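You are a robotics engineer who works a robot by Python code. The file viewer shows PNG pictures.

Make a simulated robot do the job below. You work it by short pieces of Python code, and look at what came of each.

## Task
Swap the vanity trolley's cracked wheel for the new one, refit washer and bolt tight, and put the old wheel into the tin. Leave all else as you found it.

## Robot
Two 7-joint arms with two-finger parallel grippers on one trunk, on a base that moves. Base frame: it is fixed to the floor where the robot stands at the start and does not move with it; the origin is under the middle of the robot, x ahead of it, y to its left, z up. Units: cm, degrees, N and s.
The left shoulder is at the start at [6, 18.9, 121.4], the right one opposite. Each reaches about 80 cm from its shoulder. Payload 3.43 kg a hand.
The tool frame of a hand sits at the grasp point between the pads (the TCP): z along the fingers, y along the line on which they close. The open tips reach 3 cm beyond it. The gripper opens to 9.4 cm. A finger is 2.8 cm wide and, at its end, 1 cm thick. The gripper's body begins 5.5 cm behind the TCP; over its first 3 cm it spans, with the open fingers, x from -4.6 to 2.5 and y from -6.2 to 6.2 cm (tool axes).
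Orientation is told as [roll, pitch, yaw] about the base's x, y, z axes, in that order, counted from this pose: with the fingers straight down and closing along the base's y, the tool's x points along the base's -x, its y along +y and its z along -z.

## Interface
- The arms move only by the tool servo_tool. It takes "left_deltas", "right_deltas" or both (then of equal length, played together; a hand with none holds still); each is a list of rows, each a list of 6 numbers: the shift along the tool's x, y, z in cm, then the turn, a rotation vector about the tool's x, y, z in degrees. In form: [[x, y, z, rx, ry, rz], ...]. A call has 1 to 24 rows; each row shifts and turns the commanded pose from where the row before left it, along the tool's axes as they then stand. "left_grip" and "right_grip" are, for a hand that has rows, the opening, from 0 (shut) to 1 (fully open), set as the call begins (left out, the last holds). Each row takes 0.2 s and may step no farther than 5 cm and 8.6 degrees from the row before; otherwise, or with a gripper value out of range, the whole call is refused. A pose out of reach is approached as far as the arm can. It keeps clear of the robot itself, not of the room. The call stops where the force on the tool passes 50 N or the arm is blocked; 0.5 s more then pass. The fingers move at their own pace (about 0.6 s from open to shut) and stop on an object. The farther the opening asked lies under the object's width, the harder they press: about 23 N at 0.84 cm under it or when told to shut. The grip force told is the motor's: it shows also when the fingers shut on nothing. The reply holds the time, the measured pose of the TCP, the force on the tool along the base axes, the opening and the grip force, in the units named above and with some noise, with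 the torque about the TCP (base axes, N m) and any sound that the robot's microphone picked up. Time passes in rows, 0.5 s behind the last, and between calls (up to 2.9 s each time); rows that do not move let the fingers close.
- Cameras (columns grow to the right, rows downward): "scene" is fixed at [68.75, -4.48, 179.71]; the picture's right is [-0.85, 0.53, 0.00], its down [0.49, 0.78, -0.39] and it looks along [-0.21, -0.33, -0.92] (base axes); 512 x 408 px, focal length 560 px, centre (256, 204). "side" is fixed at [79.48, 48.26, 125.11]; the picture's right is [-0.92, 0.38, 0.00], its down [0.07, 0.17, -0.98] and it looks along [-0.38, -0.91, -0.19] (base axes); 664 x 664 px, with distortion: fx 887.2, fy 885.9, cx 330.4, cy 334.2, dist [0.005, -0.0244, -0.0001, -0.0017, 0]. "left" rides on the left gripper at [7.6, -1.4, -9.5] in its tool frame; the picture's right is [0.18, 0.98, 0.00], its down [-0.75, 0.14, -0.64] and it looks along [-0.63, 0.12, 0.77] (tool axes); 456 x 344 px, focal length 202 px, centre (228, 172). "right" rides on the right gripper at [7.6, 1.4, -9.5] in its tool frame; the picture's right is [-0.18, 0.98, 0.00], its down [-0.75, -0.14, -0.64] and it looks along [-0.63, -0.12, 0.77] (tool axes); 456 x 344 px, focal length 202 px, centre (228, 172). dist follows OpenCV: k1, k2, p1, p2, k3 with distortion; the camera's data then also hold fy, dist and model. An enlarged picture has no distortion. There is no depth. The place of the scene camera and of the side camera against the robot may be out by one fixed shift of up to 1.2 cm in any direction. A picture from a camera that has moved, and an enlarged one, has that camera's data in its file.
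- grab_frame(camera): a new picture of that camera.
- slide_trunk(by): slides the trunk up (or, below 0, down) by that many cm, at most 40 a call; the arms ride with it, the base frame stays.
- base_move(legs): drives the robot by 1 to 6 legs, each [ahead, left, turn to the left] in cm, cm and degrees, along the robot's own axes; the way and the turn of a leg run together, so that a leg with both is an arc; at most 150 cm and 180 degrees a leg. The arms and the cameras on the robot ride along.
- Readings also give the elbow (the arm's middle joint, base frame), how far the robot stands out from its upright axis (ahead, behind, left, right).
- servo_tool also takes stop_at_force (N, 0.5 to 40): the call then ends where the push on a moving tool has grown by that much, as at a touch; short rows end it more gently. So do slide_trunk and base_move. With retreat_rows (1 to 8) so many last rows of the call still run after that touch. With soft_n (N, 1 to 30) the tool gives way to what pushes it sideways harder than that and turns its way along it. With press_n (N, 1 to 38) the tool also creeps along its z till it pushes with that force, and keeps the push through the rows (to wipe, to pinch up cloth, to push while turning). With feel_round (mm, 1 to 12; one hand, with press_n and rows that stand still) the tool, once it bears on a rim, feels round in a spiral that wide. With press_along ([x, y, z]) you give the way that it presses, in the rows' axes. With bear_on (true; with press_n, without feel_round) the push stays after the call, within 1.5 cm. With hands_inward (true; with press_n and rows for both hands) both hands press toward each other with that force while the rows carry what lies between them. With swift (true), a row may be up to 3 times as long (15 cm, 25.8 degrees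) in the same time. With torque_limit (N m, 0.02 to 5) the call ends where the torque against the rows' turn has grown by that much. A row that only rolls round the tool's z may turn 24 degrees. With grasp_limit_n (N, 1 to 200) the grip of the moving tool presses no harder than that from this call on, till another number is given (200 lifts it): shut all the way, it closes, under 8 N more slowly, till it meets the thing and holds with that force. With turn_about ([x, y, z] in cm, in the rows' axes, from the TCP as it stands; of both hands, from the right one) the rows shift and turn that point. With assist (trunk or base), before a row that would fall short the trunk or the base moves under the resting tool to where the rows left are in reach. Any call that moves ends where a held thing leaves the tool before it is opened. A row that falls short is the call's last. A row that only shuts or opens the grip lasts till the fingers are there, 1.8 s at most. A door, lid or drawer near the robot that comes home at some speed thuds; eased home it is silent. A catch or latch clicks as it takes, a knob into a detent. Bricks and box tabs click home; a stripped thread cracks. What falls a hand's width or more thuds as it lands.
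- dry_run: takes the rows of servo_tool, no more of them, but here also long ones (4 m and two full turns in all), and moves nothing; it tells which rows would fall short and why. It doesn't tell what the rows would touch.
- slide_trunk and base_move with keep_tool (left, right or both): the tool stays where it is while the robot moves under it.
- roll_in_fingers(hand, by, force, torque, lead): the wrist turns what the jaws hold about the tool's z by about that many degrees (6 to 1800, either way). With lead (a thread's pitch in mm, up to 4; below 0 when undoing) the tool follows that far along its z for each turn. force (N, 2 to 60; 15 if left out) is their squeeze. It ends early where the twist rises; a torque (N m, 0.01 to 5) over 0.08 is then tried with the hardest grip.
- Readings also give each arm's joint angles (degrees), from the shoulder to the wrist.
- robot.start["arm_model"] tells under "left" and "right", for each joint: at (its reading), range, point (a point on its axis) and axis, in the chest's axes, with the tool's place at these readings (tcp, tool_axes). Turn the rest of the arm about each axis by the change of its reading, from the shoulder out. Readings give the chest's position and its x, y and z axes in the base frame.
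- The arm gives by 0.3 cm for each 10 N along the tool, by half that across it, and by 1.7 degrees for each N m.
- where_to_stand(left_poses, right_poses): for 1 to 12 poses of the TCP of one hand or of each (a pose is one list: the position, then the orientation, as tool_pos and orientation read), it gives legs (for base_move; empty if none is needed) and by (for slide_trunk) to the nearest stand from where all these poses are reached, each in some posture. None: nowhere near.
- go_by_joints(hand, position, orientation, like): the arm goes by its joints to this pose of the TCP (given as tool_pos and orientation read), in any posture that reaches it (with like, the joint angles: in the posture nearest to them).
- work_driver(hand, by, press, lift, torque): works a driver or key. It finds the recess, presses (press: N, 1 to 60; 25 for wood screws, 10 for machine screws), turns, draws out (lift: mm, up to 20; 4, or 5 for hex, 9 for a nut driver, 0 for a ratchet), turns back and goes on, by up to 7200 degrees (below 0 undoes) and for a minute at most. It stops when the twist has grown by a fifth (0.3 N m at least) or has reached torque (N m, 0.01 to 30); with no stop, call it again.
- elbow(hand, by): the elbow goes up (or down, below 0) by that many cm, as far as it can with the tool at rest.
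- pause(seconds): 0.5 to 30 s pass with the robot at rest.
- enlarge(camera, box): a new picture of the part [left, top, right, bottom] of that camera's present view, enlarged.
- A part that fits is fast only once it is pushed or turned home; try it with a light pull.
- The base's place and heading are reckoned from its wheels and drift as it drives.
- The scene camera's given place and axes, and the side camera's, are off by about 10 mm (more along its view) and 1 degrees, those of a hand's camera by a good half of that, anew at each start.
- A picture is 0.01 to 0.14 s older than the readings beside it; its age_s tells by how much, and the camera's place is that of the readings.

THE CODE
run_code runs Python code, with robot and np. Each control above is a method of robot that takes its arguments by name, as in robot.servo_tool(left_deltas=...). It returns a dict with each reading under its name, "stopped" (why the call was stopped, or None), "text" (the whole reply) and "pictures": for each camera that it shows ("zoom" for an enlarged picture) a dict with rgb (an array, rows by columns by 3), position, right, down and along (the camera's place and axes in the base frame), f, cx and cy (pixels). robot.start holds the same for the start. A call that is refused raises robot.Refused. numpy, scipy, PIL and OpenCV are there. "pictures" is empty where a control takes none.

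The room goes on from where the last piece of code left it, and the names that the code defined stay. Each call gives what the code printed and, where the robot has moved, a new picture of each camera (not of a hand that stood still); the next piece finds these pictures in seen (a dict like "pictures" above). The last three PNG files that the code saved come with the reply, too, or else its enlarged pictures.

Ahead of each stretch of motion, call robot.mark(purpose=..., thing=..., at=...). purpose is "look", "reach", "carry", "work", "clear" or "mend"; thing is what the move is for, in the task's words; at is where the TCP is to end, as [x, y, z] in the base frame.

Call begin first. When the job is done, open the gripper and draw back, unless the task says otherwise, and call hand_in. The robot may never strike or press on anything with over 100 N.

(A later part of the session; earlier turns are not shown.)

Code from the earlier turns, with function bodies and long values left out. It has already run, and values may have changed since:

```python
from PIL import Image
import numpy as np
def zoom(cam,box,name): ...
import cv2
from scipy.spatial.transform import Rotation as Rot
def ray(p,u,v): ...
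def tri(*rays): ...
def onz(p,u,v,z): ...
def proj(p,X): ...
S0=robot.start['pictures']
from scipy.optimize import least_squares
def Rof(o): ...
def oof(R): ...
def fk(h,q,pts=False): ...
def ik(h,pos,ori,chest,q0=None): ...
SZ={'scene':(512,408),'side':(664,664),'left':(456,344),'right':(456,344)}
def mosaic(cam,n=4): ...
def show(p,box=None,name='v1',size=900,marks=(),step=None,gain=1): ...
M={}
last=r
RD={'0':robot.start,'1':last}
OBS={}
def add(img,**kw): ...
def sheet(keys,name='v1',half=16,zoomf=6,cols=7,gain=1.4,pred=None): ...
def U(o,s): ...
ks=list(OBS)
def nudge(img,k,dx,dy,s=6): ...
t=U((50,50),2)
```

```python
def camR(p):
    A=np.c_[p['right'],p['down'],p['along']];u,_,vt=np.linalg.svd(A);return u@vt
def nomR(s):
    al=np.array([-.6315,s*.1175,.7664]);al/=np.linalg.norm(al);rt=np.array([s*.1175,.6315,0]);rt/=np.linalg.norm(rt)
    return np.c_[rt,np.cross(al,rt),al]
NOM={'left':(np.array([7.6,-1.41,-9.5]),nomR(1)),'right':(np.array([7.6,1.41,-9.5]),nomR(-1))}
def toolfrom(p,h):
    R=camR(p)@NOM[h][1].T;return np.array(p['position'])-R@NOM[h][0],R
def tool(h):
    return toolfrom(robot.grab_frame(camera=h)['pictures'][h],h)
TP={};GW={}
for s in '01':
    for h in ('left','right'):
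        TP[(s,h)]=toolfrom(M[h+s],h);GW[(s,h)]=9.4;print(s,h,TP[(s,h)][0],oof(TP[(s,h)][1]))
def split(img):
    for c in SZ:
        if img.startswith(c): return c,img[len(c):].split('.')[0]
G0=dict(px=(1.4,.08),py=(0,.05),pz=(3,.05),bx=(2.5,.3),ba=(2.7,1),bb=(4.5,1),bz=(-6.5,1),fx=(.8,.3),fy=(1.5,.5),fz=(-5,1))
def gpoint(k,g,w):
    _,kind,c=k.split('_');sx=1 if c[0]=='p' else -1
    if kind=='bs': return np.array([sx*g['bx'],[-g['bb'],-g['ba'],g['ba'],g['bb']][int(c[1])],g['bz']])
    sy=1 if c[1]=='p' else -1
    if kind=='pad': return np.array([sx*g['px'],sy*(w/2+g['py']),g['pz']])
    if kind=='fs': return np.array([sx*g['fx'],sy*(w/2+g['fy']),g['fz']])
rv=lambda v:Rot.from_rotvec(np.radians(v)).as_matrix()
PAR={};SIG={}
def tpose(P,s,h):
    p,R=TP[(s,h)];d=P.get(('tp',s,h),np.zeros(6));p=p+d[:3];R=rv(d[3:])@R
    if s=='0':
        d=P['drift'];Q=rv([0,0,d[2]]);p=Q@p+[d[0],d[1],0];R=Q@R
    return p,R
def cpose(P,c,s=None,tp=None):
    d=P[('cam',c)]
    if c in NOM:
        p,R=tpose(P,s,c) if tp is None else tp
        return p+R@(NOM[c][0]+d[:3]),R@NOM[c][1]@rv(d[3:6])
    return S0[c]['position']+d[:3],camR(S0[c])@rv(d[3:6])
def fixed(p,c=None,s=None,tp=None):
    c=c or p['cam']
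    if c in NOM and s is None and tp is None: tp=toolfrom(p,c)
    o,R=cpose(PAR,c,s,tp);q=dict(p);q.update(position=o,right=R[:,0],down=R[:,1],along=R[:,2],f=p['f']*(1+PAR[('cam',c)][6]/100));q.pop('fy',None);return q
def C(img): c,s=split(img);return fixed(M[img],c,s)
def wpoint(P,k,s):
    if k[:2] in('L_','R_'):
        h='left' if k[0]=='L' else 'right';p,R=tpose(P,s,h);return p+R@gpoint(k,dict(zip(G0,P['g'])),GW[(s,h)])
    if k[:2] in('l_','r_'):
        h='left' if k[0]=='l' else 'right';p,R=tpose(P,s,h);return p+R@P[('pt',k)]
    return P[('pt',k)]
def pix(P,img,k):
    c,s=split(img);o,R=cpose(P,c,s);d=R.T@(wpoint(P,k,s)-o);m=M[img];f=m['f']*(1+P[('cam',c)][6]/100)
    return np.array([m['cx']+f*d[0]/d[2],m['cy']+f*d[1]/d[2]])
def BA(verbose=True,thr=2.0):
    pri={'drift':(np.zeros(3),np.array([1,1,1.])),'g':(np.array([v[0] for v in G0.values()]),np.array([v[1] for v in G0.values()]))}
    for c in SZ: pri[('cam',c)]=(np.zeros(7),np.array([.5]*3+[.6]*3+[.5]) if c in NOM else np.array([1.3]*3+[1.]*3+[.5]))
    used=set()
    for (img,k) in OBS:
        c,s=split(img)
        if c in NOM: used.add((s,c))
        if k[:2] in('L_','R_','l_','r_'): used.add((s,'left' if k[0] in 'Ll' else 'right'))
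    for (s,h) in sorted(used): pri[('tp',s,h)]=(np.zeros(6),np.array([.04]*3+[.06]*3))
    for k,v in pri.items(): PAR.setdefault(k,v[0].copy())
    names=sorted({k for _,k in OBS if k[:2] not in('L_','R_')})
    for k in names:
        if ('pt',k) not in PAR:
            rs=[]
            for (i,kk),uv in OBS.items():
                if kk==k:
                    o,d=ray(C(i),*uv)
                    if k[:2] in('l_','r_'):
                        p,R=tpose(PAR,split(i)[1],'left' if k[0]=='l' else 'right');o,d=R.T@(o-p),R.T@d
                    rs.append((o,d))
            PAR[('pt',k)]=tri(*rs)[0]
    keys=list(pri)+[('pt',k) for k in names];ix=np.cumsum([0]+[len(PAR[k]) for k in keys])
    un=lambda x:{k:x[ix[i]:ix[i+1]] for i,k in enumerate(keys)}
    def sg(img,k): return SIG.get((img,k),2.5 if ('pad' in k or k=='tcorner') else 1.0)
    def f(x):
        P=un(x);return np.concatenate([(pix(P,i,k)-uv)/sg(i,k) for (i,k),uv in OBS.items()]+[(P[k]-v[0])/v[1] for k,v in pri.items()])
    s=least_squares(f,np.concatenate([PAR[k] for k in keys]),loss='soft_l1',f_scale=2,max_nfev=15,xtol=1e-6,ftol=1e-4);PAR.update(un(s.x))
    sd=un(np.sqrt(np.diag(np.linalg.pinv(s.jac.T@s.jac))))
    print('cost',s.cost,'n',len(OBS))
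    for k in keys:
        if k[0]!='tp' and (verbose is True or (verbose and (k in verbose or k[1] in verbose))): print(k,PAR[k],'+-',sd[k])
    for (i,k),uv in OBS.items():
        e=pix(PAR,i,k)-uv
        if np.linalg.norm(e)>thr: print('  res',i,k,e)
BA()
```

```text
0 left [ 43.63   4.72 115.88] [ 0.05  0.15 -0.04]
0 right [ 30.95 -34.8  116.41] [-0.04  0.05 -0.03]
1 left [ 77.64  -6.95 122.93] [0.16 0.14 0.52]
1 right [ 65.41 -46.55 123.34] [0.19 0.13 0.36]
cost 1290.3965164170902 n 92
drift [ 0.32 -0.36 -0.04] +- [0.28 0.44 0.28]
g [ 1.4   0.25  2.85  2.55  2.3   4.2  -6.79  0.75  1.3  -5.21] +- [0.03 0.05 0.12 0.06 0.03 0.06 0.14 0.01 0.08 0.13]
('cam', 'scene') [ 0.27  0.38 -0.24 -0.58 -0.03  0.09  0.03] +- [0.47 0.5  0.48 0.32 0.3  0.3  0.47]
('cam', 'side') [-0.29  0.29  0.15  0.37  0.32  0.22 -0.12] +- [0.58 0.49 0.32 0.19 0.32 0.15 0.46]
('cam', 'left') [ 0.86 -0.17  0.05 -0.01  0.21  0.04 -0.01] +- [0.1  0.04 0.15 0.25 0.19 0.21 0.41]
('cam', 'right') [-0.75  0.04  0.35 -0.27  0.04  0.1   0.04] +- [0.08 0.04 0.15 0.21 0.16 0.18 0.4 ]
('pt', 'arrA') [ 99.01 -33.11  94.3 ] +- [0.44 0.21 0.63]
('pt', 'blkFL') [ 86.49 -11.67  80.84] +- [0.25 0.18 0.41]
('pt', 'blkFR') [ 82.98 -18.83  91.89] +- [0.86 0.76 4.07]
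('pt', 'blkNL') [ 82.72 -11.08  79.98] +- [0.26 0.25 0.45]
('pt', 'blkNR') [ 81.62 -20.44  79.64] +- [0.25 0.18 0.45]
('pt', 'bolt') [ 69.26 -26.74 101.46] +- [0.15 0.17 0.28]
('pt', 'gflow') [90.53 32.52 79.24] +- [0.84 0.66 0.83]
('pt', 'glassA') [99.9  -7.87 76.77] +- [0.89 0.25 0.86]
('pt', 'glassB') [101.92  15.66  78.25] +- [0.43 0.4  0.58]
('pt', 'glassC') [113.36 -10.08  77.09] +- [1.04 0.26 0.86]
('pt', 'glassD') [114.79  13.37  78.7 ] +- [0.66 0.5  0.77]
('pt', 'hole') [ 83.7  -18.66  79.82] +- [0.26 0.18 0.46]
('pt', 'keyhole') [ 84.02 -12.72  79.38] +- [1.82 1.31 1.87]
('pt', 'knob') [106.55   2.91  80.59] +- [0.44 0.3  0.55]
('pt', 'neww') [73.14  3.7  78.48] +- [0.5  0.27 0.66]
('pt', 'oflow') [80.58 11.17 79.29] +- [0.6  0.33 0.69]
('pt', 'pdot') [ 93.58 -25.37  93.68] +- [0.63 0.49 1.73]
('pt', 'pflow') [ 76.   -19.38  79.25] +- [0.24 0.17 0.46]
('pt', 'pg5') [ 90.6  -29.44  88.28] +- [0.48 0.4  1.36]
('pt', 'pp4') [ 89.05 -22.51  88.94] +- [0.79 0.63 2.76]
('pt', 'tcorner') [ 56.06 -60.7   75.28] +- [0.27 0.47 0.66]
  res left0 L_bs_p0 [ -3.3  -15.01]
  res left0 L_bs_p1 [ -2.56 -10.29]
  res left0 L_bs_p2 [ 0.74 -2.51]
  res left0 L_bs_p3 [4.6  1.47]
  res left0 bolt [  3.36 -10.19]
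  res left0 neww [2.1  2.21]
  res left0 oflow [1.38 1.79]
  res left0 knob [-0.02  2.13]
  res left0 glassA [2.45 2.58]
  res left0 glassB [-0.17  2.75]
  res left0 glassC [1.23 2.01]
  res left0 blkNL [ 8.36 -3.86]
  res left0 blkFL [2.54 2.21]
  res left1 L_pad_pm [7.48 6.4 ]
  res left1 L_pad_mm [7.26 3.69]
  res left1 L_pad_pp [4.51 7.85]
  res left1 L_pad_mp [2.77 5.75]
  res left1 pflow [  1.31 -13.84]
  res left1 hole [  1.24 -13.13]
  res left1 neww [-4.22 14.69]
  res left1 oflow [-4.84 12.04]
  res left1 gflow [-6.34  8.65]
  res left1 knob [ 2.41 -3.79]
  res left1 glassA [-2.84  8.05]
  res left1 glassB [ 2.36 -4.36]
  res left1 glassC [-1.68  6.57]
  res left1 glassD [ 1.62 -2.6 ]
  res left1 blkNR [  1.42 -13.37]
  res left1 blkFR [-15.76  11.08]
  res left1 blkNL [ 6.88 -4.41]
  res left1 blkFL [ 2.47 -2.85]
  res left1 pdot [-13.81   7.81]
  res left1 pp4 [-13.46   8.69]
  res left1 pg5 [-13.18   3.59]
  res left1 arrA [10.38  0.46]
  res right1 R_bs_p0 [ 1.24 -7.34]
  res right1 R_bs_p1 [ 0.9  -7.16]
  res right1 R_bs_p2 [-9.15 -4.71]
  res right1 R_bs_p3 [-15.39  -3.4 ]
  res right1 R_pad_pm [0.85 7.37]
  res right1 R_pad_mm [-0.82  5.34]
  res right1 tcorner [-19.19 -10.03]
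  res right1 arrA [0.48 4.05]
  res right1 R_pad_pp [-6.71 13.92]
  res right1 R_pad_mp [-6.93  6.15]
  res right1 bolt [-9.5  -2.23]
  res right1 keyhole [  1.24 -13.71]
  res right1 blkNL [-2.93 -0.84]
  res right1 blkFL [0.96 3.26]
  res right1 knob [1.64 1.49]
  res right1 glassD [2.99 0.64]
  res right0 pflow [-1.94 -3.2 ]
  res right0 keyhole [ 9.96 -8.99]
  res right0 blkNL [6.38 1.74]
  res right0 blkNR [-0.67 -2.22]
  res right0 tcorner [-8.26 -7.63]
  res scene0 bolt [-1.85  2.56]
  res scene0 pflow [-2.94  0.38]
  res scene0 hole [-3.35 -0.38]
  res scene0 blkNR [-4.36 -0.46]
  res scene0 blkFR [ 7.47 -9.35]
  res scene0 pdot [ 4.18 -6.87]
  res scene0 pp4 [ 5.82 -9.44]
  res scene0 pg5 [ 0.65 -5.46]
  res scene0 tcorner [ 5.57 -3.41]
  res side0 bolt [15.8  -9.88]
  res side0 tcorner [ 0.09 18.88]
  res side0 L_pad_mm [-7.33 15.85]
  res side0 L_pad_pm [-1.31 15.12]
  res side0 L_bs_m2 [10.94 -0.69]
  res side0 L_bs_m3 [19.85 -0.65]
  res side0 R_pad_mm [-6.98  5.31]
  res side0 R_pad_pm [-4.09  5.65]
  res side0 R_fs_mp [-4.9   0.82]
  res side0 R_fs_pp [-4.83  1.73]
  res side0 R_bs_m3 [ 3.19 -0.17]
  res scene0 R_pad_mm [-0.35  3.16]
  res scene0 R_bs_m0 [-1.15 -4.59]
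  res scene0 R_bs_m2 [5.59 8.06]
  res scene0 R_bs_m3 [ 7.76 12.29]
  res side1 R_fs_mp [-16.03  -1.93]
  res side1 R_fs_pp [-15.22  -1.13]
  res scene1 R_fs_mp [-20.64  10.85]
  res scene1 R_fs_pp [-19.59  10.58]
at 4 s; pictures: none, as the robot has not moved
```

```python
import scipy.optimize as so
def least_squares(f,x0,**kw):
    if kw.get('loss')!='soft_l1': return so.least_squares(f,x0,**kw)
    x=np.array(x0,float)
    class S: pass
    for it in range(8):
        r=f(x);J=np.array([(f(x+1e-4*e)-r)/1e-4 for e in np.eye(len(x))]).T
        w=np.ones(len(r))
        for _ in range(15):
            dx=np.linalg.lstsq(J*w[:,None],-r*w,rcond=None)[0];w=(1+((r+J@dx)/2)**2)**-.25
        x+=dx
        if np.abs(dx).max()<.03: break
    s=S();s.x=x;s.jac=J*w[:,None];s.cost=.5*np.sum((f(x)*w)**2);return s
import time;t0=time.time();BA();print(time.time()-t0)
```

```text
cost 20.054862886903457 n 92
drift [ 0.4  -0.33  0.46] +- [0.11 0.15 0.11]
g [ 1.36  0.09  2.99  2.47  2.16  3.93 -6.43  0.75  1.59 -4.87] +- [0.02 0.02 0.05 0.02 0.01 0.02 0.06 0.01 0.03 0.06]
('cam', 'scene') [ 1.43  1.24  0.18 -0.58  0.17  0.56  0.06] +- [0.17 0.24 0.33 0.11 0.14 0.11 0.43]
('cam', 'side') [-0.69  1.77 -0.41  0.49 -0.41  0.32 -0.06] +- [0.23 0.26 0.12 0.07 0.12 0.07 0.34]
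('cam', 'left') [ 0.47 -0.11  0.61 -0.15  0.58  0.52 -0.14] +- [0.04 0.02 0.07 0.1  0.09 0.07 0.27]
('cam', 'right') [-1.13 -0.06  0.92 -0.37 -0.1   0.32 -0.17] +- [0.03 0.01 0.07 0.09 0.08 0.05 0.25]
('pt', 'arrA') [ 99.53 -33.19  93.41] +- [0.14 0.09 0.16]
('pt', 'blkFL') [ 87.41 -11.17  79.27] +- [0.11 0.09 0.19]
('pt', 'blkFR') [ 86.45 -20.1   79.6 ] +- [0.16 0.12 0.52]
('pt', 'blkNL') [ 83.49 -10.8   79.24] +- [0.11 0.09 0.17]
('pt', 'blkNR') [ 82.59 -19.73  79.28] +- [0.11 0.08 0.2 ]
('pt', 'bolt') [ 70.09 -26.27 100.71] +- [0.06 0.06 0.08]
('pt', 'gflow') [90.19 33.34 79.1 ] +- [0.19 0.26 0.27]
('pt', 'glassA') [99.53 -7.04 76.27] +- [0.22 0.12 0.3 ]
('pt', 'glassB') [103.73  17.09  76.28] +- [0.2  0.21 0.27]
('pt', 'glassC') [113.11  -9.23  76.42] +- [0.33 0.14 0.35]
('pt', 'glassD') [117.34  14.95  76.31] +- [0.33 0.28 0.38]
('pt', 'hole') [ 84.74 -17.97  79.38] +- [0.11 0.08 0.2 ]
('pt', 'keyhole') [ 85.31 -12.96  79.37] +- [0.17 0.14 0.25]
('pt', 'knob') [108.38   3.88  78.68] +- [0.21 0.16 0.25]
('pt', 'neww') [72.79  4.39 78.27] +- [0.12 0.11 0.21]
('pt', 'oflow') [80.21 11.86 79.07] +- [0.13 0.14 0.23]
('pt', 'pdot') [ 96.65 -26.24  87.51] +- [0.17 0.11 0.31]
('pt', 'pflow') [ 76.95 -18.65  79.  ] +- [0.1  0.08 0.19]
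('pt', 'pg5') [ 93.17 -30.43  82.15] +- [0.17 0.14 0.38]
('pt', 'pp4') [ 92.5  -23.59  79.81] +- [0.17 0.12 0.43]
('pt', 'tcorner') [ 57.1  -59.57  75.76] +- [0.11 0.16 0.2 ]
  res right1 R_pad_mp [-1.24 -3.09]
  res right0 tcorner [-3.57 -0.05]
1.6503100395202637
at 4 s; pictures: none, as the robot has not moved
```

```python
def projN(p,X):
    d=np.atleast_2d(X)-p['position'];z=d@p['along']
    return np.c_[p['cx']+p['f']*(d@p['right'])/z,p['cy']+p['f']*(d@p['down'])/z]
def redpts(img,seed):
    im=M[img]['rgb'].astype(float);m=((im[...,0]>1.7*im[...,1])&(im[...,0]>70)&(im[...,1]<1.35*im[...,2]+8)).astype(np.uint8)
    m=cv2.morphologyEx(m,cv2.MORPH_OPEN,np.ones((3,3)))
    n,lab=cv2.connectedComponents(m);ys,xs=np.nonzero(lab==lab[int(seed[1]),int(seed[0])]);return np.c_[xs,ys]+.5
ang=np.radians(np.arange(0,360,7.5));DIRS=np.c_[np.cos(ang),np.sin(ang)]
rng=np.random.default_rng(0);SPH=rng.normal(size=(400,3));SPH/=np.linalg.norm(SPH,axis=1)[:,None]
def rbox(x):
    cx,cy,cz,yaw,L,w,h,r=x
    c=np.array([[a*(L/2-r),b*(w/2-r),d*(h/2-r)] for a in(-1,1) for b in(-1,1) for d in(-1,1)])
    return (c[:,None]+r*SPH).reshape(-1,3)@rv([0,0,yaw]).T+[cx,cy,cz]
sil={'left1':(redpts('left1',(762,360))@DIRS.T).max(0)+.4,'right1':(redpts('right1',(1525,450))@DIRS.T).max(0)+.4}
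def fitbox(sil,x0):
    cs={i:C(i) for i in sil}
    s=so.least_squares(lambda x:np.concatenate([(projN(cs[i],rbox(x))@DIRS.T).max(0)-v for i,v in sil.items()]),x0);print(s.x,np.std(s.fun));return s.x
KEY=fitbox(sil,[85.3,-13,88,-5,8,1.5,1.5,.4])
print(tri(ray(C('left0'),*U((0,0),.7675)(566,598)),ray(C('left1'),*U((300,0),1.1667)(778,411)),ray(C('right1'),*U((1100,0),1.9337)(1085,707))))
t=U((300,0),1.1667)
for uv in ((778,411),(1012,485),(927,651),(716,592)): print(onz(C('left1'),*t(*uv),79.2))
for uv in ((555,474),(258,390)): print('poster foot',onz(C('left1'),*t(*uv),76.2))
print('zip',tri(ray(C('scene0'),*U((0,900),1.5)(627,672)),ray(C('left1'),*t(90,356))))
```

```text
[ 85.26 -12.99  86.63  -5.61   7.94   1.7    1.96   0.63] 0.4870689194215797
(array([84.92, -1.09, 79.52]), [0.1163740490565465, 0.11920402782055975, 0.009389184019513608])
[84.99 -1.17 79.2 ]
[86.47 12.97 79.2 ]
[97.79 11.82 79.2 ]
[96.18 -2.39 79.2 ]
poster foot [ 91.87 -12.96  76.2 ]
poster foot [ 90.2  -29.67  76.2 ]
zip (array([ 81.21, -25.39, 100.41]), [0.06491846999835275, 0.06491846999835355])
at 4 s; pictures: none, as the robot has not moved
```

```python
from scipy.spatial.transform import Slerp
def curve(pts,rad):
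    pts=[np.array(p,float) for p in pts];out=[pts[0]]
    for i in range(1,len(pts)-1):
        a,b,c=pts[i-1:i+2];la,lc=np.linalg.norm(a-b),np.linalg.norm(c-b)
        ra=min(rad,la*(.6 if i==1 else .5));rc=min(rad,lc*(.6 if i==len(pts)-2 else .5))
        A=b+(a-b)/la*ra;Cc=b+(c-b)/lc*rc
        out+=[(1-t)**2*A+2*t*(1-t)*b+t*t*Cc for t in np.linspace(0,1,20)]
    out.append(pts[-1]);out=np.array(out);s=np.r_[0,np.cumsum(np.linalg.norm(np.diff(out,axis=0),axis=1)+1e-9)]
    return out,s
def ease(n):
    v=np.minimum(1,np.minimum(np.arange(n)+1,n-np.arange(n))/3.);return np.cumsum(v)/v.sum()
def plan(h,pts,ori=None,n=None,v=4.5,rad=8,turn=(0,1),start=None):
    p,R=tool(h) if start is None else start
    R1=R if ori is None else (Rof(ori) if np.ndim(ori)==1 else ori)
    P,s=curve([p]+list(pts),rad);w=Rot.from_matrix(R1@R.T).as_rotvec();A=np.degrees(np.linalg.norm(w))/(turn[1]-turn[0])
    if n is None:
        n=1
        while np.diff(np.r_[0,ease(n)]).max()*max(s[-1]/v,A/8)>1: n+=1
    rows=[];pc,Rc=p,R
    for u in ease(n):
        pn=np.array([np.interp(u*s[-1],s,P[:,i]) for i in range(3)]);Rn=Rot.from_rotvec(w*np.clip((u-turn[0])/(turn[1]-turn[0]),0,1)).as_matrix()@R
        rows.append(np.r_[Rc.T@(pn-pc),np.degrees(Rot.from_matrix(Rc.T@Rn).as_rotvec())].tolist());pc,Rc=pn,Rn
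    return rows
def rep(r,h):
    p,R=tool(h)
    print(h,'t',r['time'],'pos',p,'ori',oof(R),'F',r[h+'_contact_force'],'T',r[h+'_torque'],'w',r[h+'_gripper_width'],'g',r[h+'_grip_force'],'stopped',r['stopped'])
    ex={k:v for k,v in r.items() if k not in robot.start and k!='text'}
    if ex: print('   ',ex)
def go(h,pts,ori=None,grip=None,n=None,v=4.5,rad=8,turn=(0,1),still=0,**kw):
    global last
    rows=plan(h,pts,ori,n,v,rad,turn)+[[0]*6]*still
    if grip is not None: kw[h+'_grip']=grip
    last=robot.servo_tool(**{h+'_deltas':rows},**kw);rep(last,h);return last
def snap(s,cams=('scene','side','left','right')):
    RD[s]=last
    for h in ('left','right'): TP[(s,h)]=tool(h);GW[(s,h)]=last[h+'_gripper_width']
    for c in cams: M[c+s]=mosaic(c)
rr=plan('right',[[83,-17,114],[85.26,-13,96]],[0,0,-5.6])
lr=plan('left',[[64,16,116]],[0,0,-25])
lr+=[[0]*6]*(len(rr)-len(lr))
d=robot.dry_run(left_deltas=lr,right_deltas=rr);print(len(rr),d['text'])
```

```text
14 every row is in reach
at 4 s; pictures: scene, side
```

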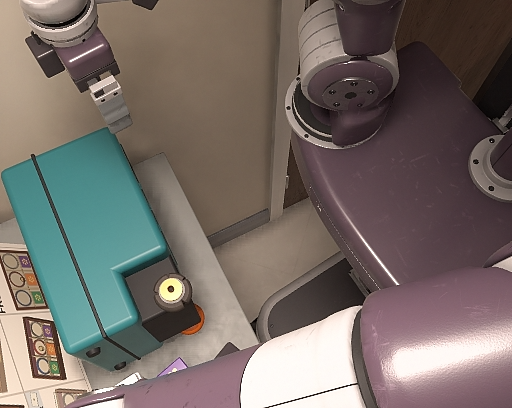

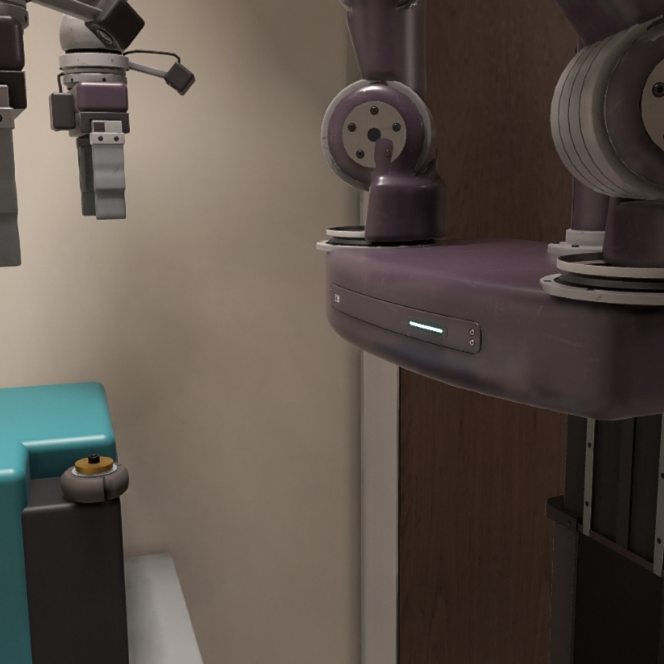

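```python
robot.mark(purpose='reach',thing='hex key',at=[85.26,-13,88.4])
last=robot.servo_tool(left_deltas=lr,right_deltas=rr,right_grip=0.5);rep(last,'right');rep(last,'left')
snap('2')
c=C('right2');names=[k[1] for k in PAR if k[0]=='pt']
show(M['right2'],name='v1',size=1368,gain=1.4,marks=[proj(c,PAR[('pt',k)]) for k in names])
c=C('left2');show(M['left2'],name='v2',size=1368,gain=1.2,marks=[proj(c,PAR[('pt',k)]) for k in names])
```

```text
right t 8.3 pos [ 85.4  -12.92  96.15] ori [-0.28 -0.08 -5.64] F [-0.2, -0.3, -0.2] T [0.0, 0.03, 0.02] w 4.7 g 0.1 stopped None
    {"left joints allow a turn about the tool's z of": [120.0, -220.0], "right joints allow a turn about the tool's z of": [140.0, -200.0]}
left t 8.3 pos [ 64.24  15.88 116.08] ori [ -0.04  -0.09 -24.83] F [-0.7, -0.3, -0.3] T [0.03, 0.04, 0.02] w 9.4 g 0.0 stopped None
    {"left joints allow a turn about the tool's z of": [120.0, -220.0], "right joints allow a turn about the tool's z of": [140.0, -200.0]}
v1 origin 0 0 scale 0.75
v2 origin 0 0 scale 0.75
at 8 s; pictures: scene, right, left, side, v1.png, v2.png
```

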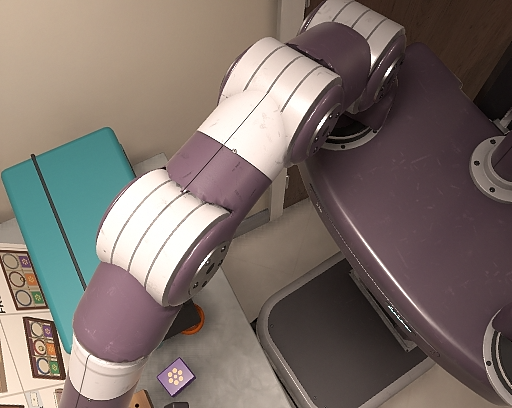

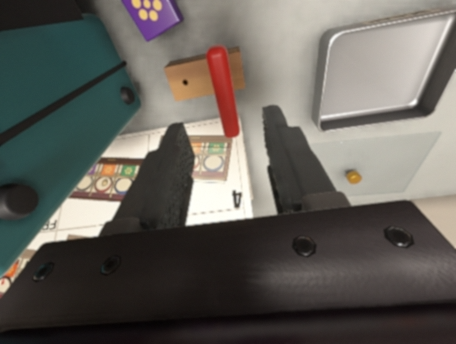

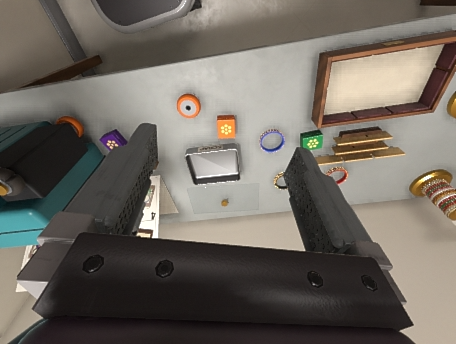

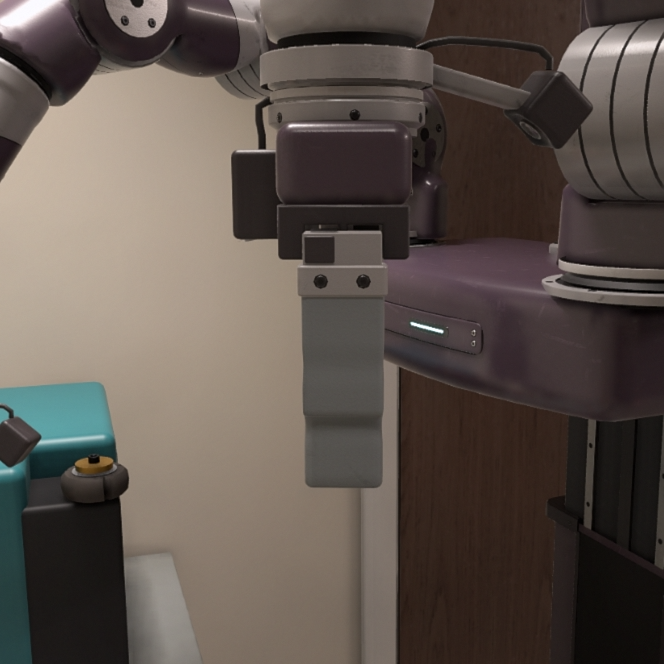

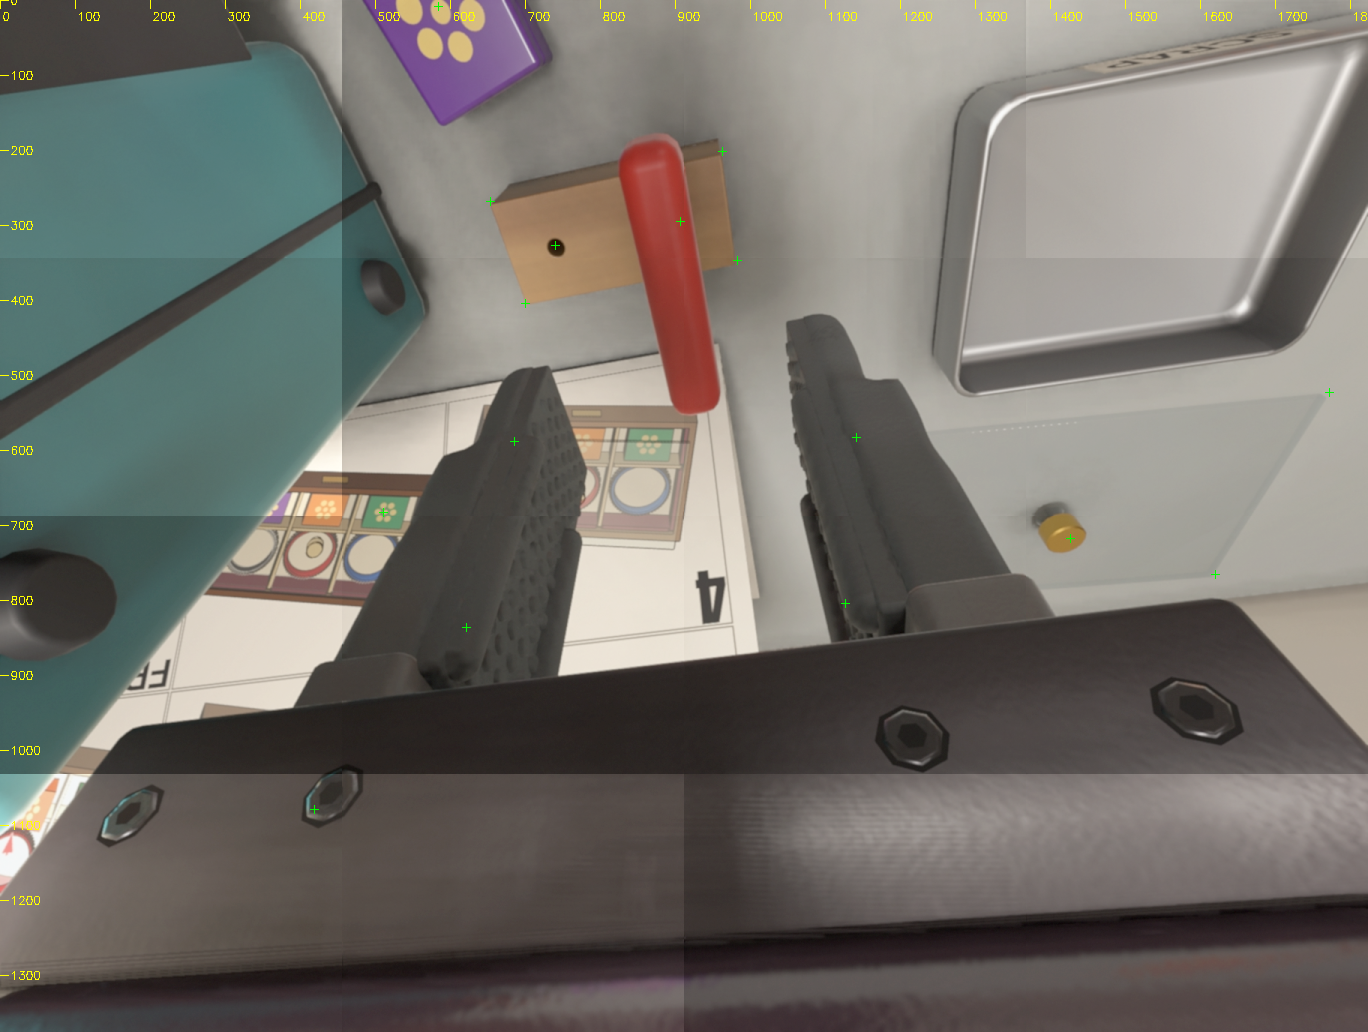

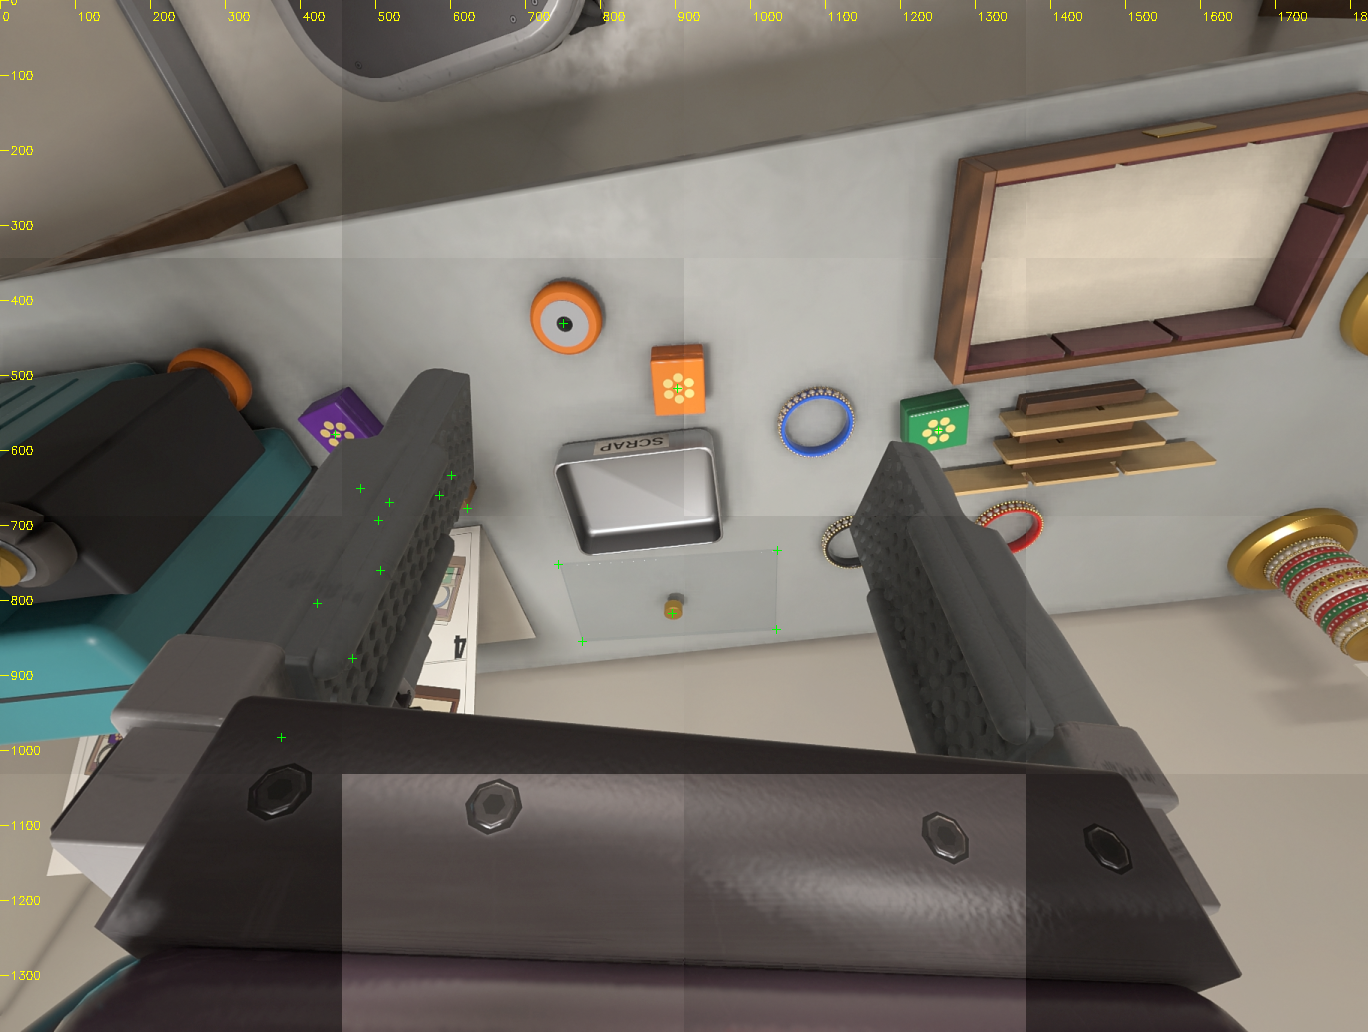

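```python
t=U((0,0),.75)
add('right2',hole=t(556,247.5),blkNR=t(491,204),blkFR=t(526,304),blkNL=t(720,153),blkFL=t(735,263),pflow=t(441,11),pg5=t(385,512),knob=t(1064,536),glassB=t(1322,392),glassD=t(1212,573),R_pad_pm=t(548,366),R_pad_pp=t(786,321))
add('left2',neww=t(564.5,324),oflow=t(678.5,388.5),gflow=t(938.5,430.5),pflow=t(337,433.5),knob=t(673.5,611.5),glassA=t(560,564),glassB=t(778,549),glassC=t(583,641),glassD=t(777,629))
add('side2',L_fs_mp=(320.5*4,281.5*4),L_fs_pp=(363.5*4,281.5*4))
sheet([k for k in OBS if k[0][-1]=='2'],'v1',half=24,zoomf=4)
BA()
sil['right2']=(redpts('right2',(890,350))@DIRS.T).max(0)+.4
KEY=fitbox(sil,KEY)
```

```text
cost 30.057772692913034 n 115
drift [ 0.38 -0.23  0.39] +- [0.06 0.12 0.08]
g [ 1.37  0.1   2.99  2.47  2.16  3.94 -6.46  0.75  1.61 -4.9 ] +- [0.01 0.02 0.05 0.02 0.01 0.02 0.06 0.01 0.03 0.06]
('cam', 'scene') [ 1.53  1.36  0.23 -0.51  0.19  0.66 -0.  ] +- [0.14 0.21 0.31 0.1  0.12 0.09 0.42]
('cam', 'side') [-0.52  1.85 -0.37  0.47 -0.3   0.3  -0.17] +- [0.12 0.21 0.08 0.05 0.06 0.06 0.31]
('cam', 'left') [ 0.51 -0.11  0.55 -0.12  0.52  0.54  0.2 ] +- [0.03 0.01 0.06 0.07 0.07 0.06 0.2 ]
('cam', 'right') [-1.11 -0.05  0.88 -0.31 -0.17  0.35 -0.05] +- [0.03 0.01 0.06 0.08 0.07 0.04 0.23]
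('pt', 'arrA') [ 99.62 -33.29  93.25] +- [0.1  0.07 0.12]
('pt', 'blkFL') [ 87.52 -11.24  79.07] +- [0.07 0.05 0.13]
('pt', 'blkFR') [ 86.57 -20.18  79.28] +- [0.09 0.09 0.26]
('pt', 'blkNL') [ 83.54 -10.86  79.05] +- [0.06 0.05 0.12]
('pt', 'blkNR') [ 82.67 -19.8   79.08] +- [0.06 0.06 0.14]
('pt', 'bolt') [ 70.12 -26.3  100.64] +- [0.04 0.04 0.07]
('pt', 'gflow') [90.28 33.27 78.93] +- [0.13 0.13 0.18]
('pt', 'glassA') [99.69 -7.09 76.02] +- [0.15 0.08 0.2 ]
('pt', 'glassB') [103.91  17.09  75.95] +- [0.11 0.11 0.15]
('pt', 'glassC') [113.22  -9.32  76.19] +- [0.23 0.1  0.23]
('pt', 'glassD') [117.52  14.92  76.02] +- [0.17 0.12 0.18]
('pt', 'hole') [ 84.84 -18.03  79.16] +- [0.06 0.06 0.15]
('pt', 'keyhole') [ 85.38 -13.02  79.17] +- [0.15 0.12 0.21]
('pt', 'knob') [108.58   3.81  78.27] +- [0.13 0.08 0.15]
('pt', 'neww') [72.87  4.38 78.12] +- [0.07 0.06 0.14]
('pt', 'oflow') [80.29 11.83 78.92] +- [0.09 0.07 0.15]
('pt', 'pdot') [ 96.78 -26.35  87.27] +- [0.12 0.1  0.28]
('pt', 'pflow') [ 77.01 -18.69  78.76] +- [0.05 0.05 0.11]
('pt', 'pg5') [ 93.28 -30.55  81.92] +- [0.08 0.08 0.15]
('pt', 'pp4') [ 92.62 -23.69  79.54] +- [0.13 0.11 0.4 ]
('pt', 'tcorner') [ 57.02 -59.71  75.59] +- [0.09 0.14 0.16]
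  res right1 R_pad_mp [-0.68 -3.09]
  res right0 tcorner [-4.1  -0.06]
  res scene0 tcorner [0.45 1.98]
  res side0 L_pad_mm [-1.89 -0.9 ]
  res right2 R_pad_pm [ 2.24 -0.27]
[ 85.37 -13.06  86.49  -5.45   7.81   1.63   1.97   0.51] 0.928722427120382
at 8 s; pictures: v1.png
```

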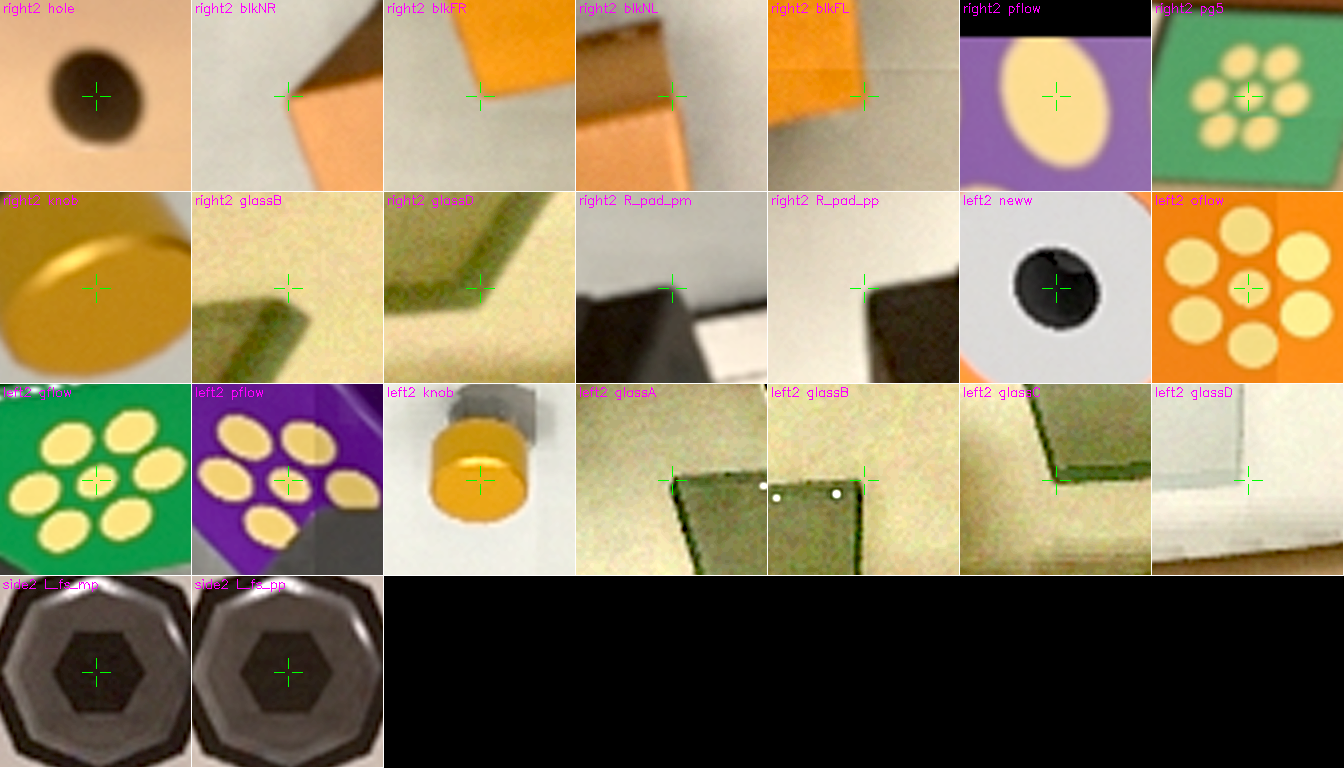

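```python
go('right',[[85.37,-13.05,88.25]],[0,0,-5.5],v=3)
last=robot.servo_tool(right_deltas=[[0]*6],right_grip=0);rep(last,'right')
KEYGRIP=tool('right')
snap('3',('right',))
show(M['right3'],[400,100,1400,1000],name='v1',size=1000,gain=1.4)
```

```text
right t 9.6 pos [ 85.19 -13.11  88.26] ori [-0.03 -0.13 -5.65] F [0.0, 0.4, -0.7] T [-0.04, -0.01, 0.01] w 4.7 g 0.1 stopped None
    {"right joints allow a turn about the tool's z of": [140.0, -200.0]}
right t 10.3 pos [ 85.16 -13.07  88.26] ori [-0.1  -0.04 -5.66] F [-0.1, -0.4, -0.6] T [0.03, 0.03, 0.01] w 1.58 g 22.6 stopped None
    {'left_mean force': [-0.23, 0.33, 0.12], 'right_mean force': [-0.09, -0.35, 0.2], "right joints allow a turn about the tool's z of": [140.0, -200.0]}
v1 origin 400 100 scale 1.0
at 10 s; pictures: scene, right, side, v1.png
```

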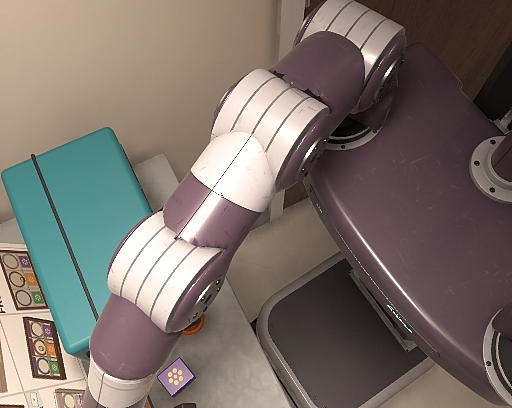

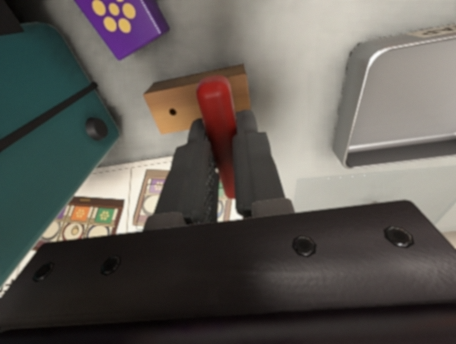

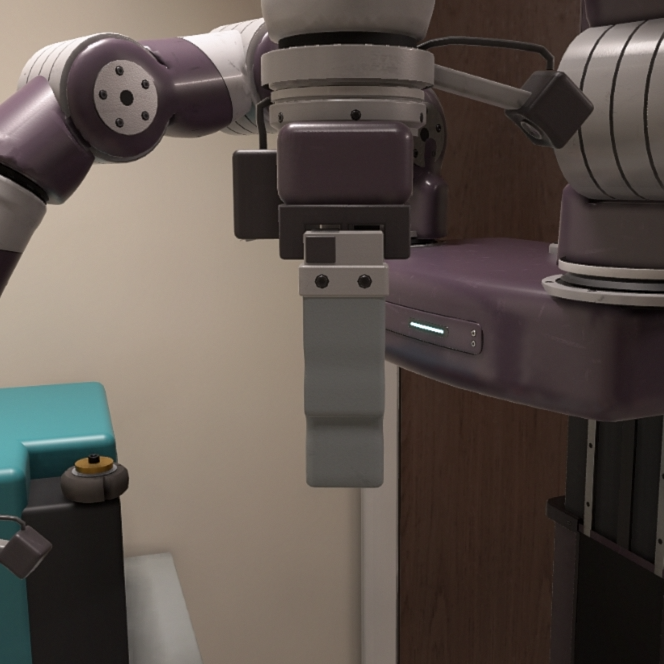

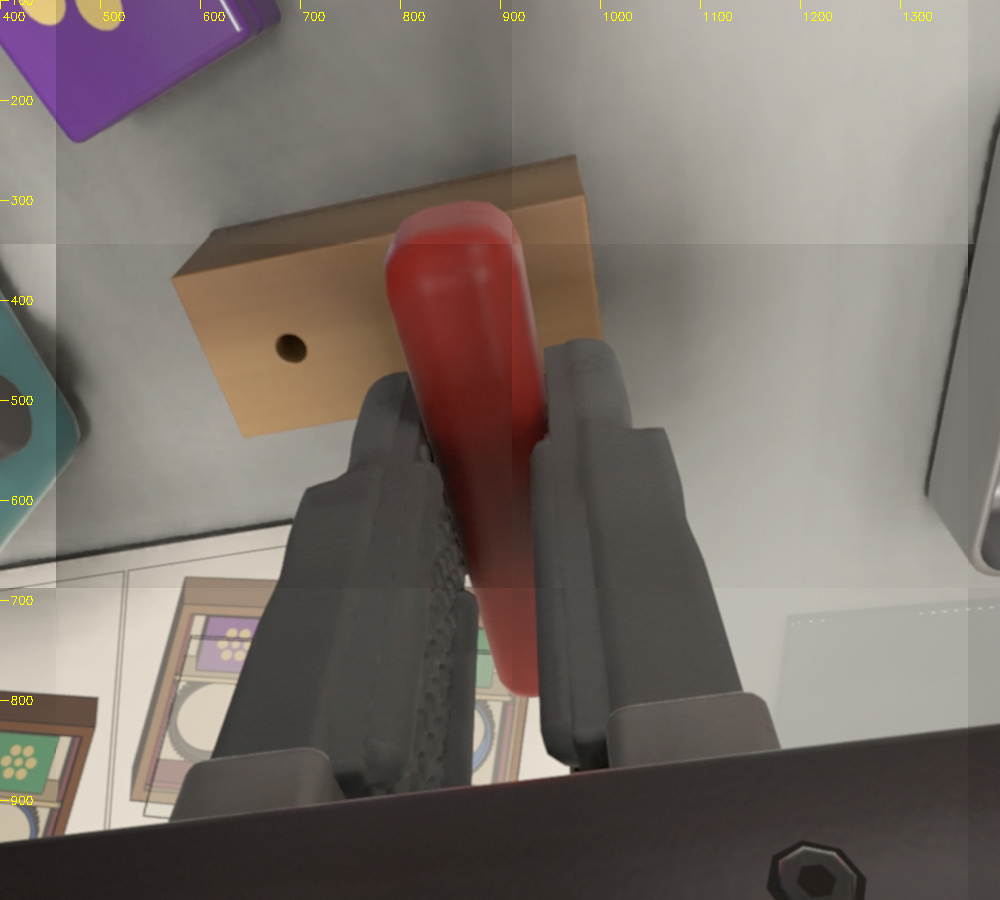

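```python
robot.mark(purpose='carry',thing='hex key to the bolt',at=[69.95,-26.3,114.5])
p=tool('right')[0]
go('right',[p+[0,0,5]],v=2.5)
go('right',[[85,-14,118.5],[69.95,-26.3,118.5],[69.95,-26.3,114.5]],rad=9)
snap('4',('scene','side','right'))
show(M['side4'],[0,900,1000,2100],name='v1',size=1200,gain=1.2)
show(M['scene4'],[300,800,1000,1500],name='v2',size=1200,gain=1.2)
show(M['right4'],[400,0,1400,900],name='v3',size=1000,gain=1.4)
```

```text
right t 11.6 pos [ 85.04 -13.1   93.12] ori [-0.06  0.08 -5.66] F [0.1, 0.9, 0.7] T [0.02, 0.06, -0.04] w 1.58 g 23.4 stopped None
    {"right joints allow a turn about the tool's z of": [140.0, -200.0]}
right t 14.5 pos [ 69.95 -26.16 114.6 ] ori [ 0.11  0.16 -5.51] F [0.4, 0.2, -0.1] T [0.0, -0.01, 0.0] w 1.58 g 23.5 stopped None
    {"right joints allow a turn about the tool's z of": [150.0, -180.0]}
v1 origin 0 900 scale 1.0
v2 origin 300 800 scale 1.7143
v3 origin 400 0 scale 1.0
at 15 s; pictures: scene, right, side, v1.png, v2.png, v3.png
```

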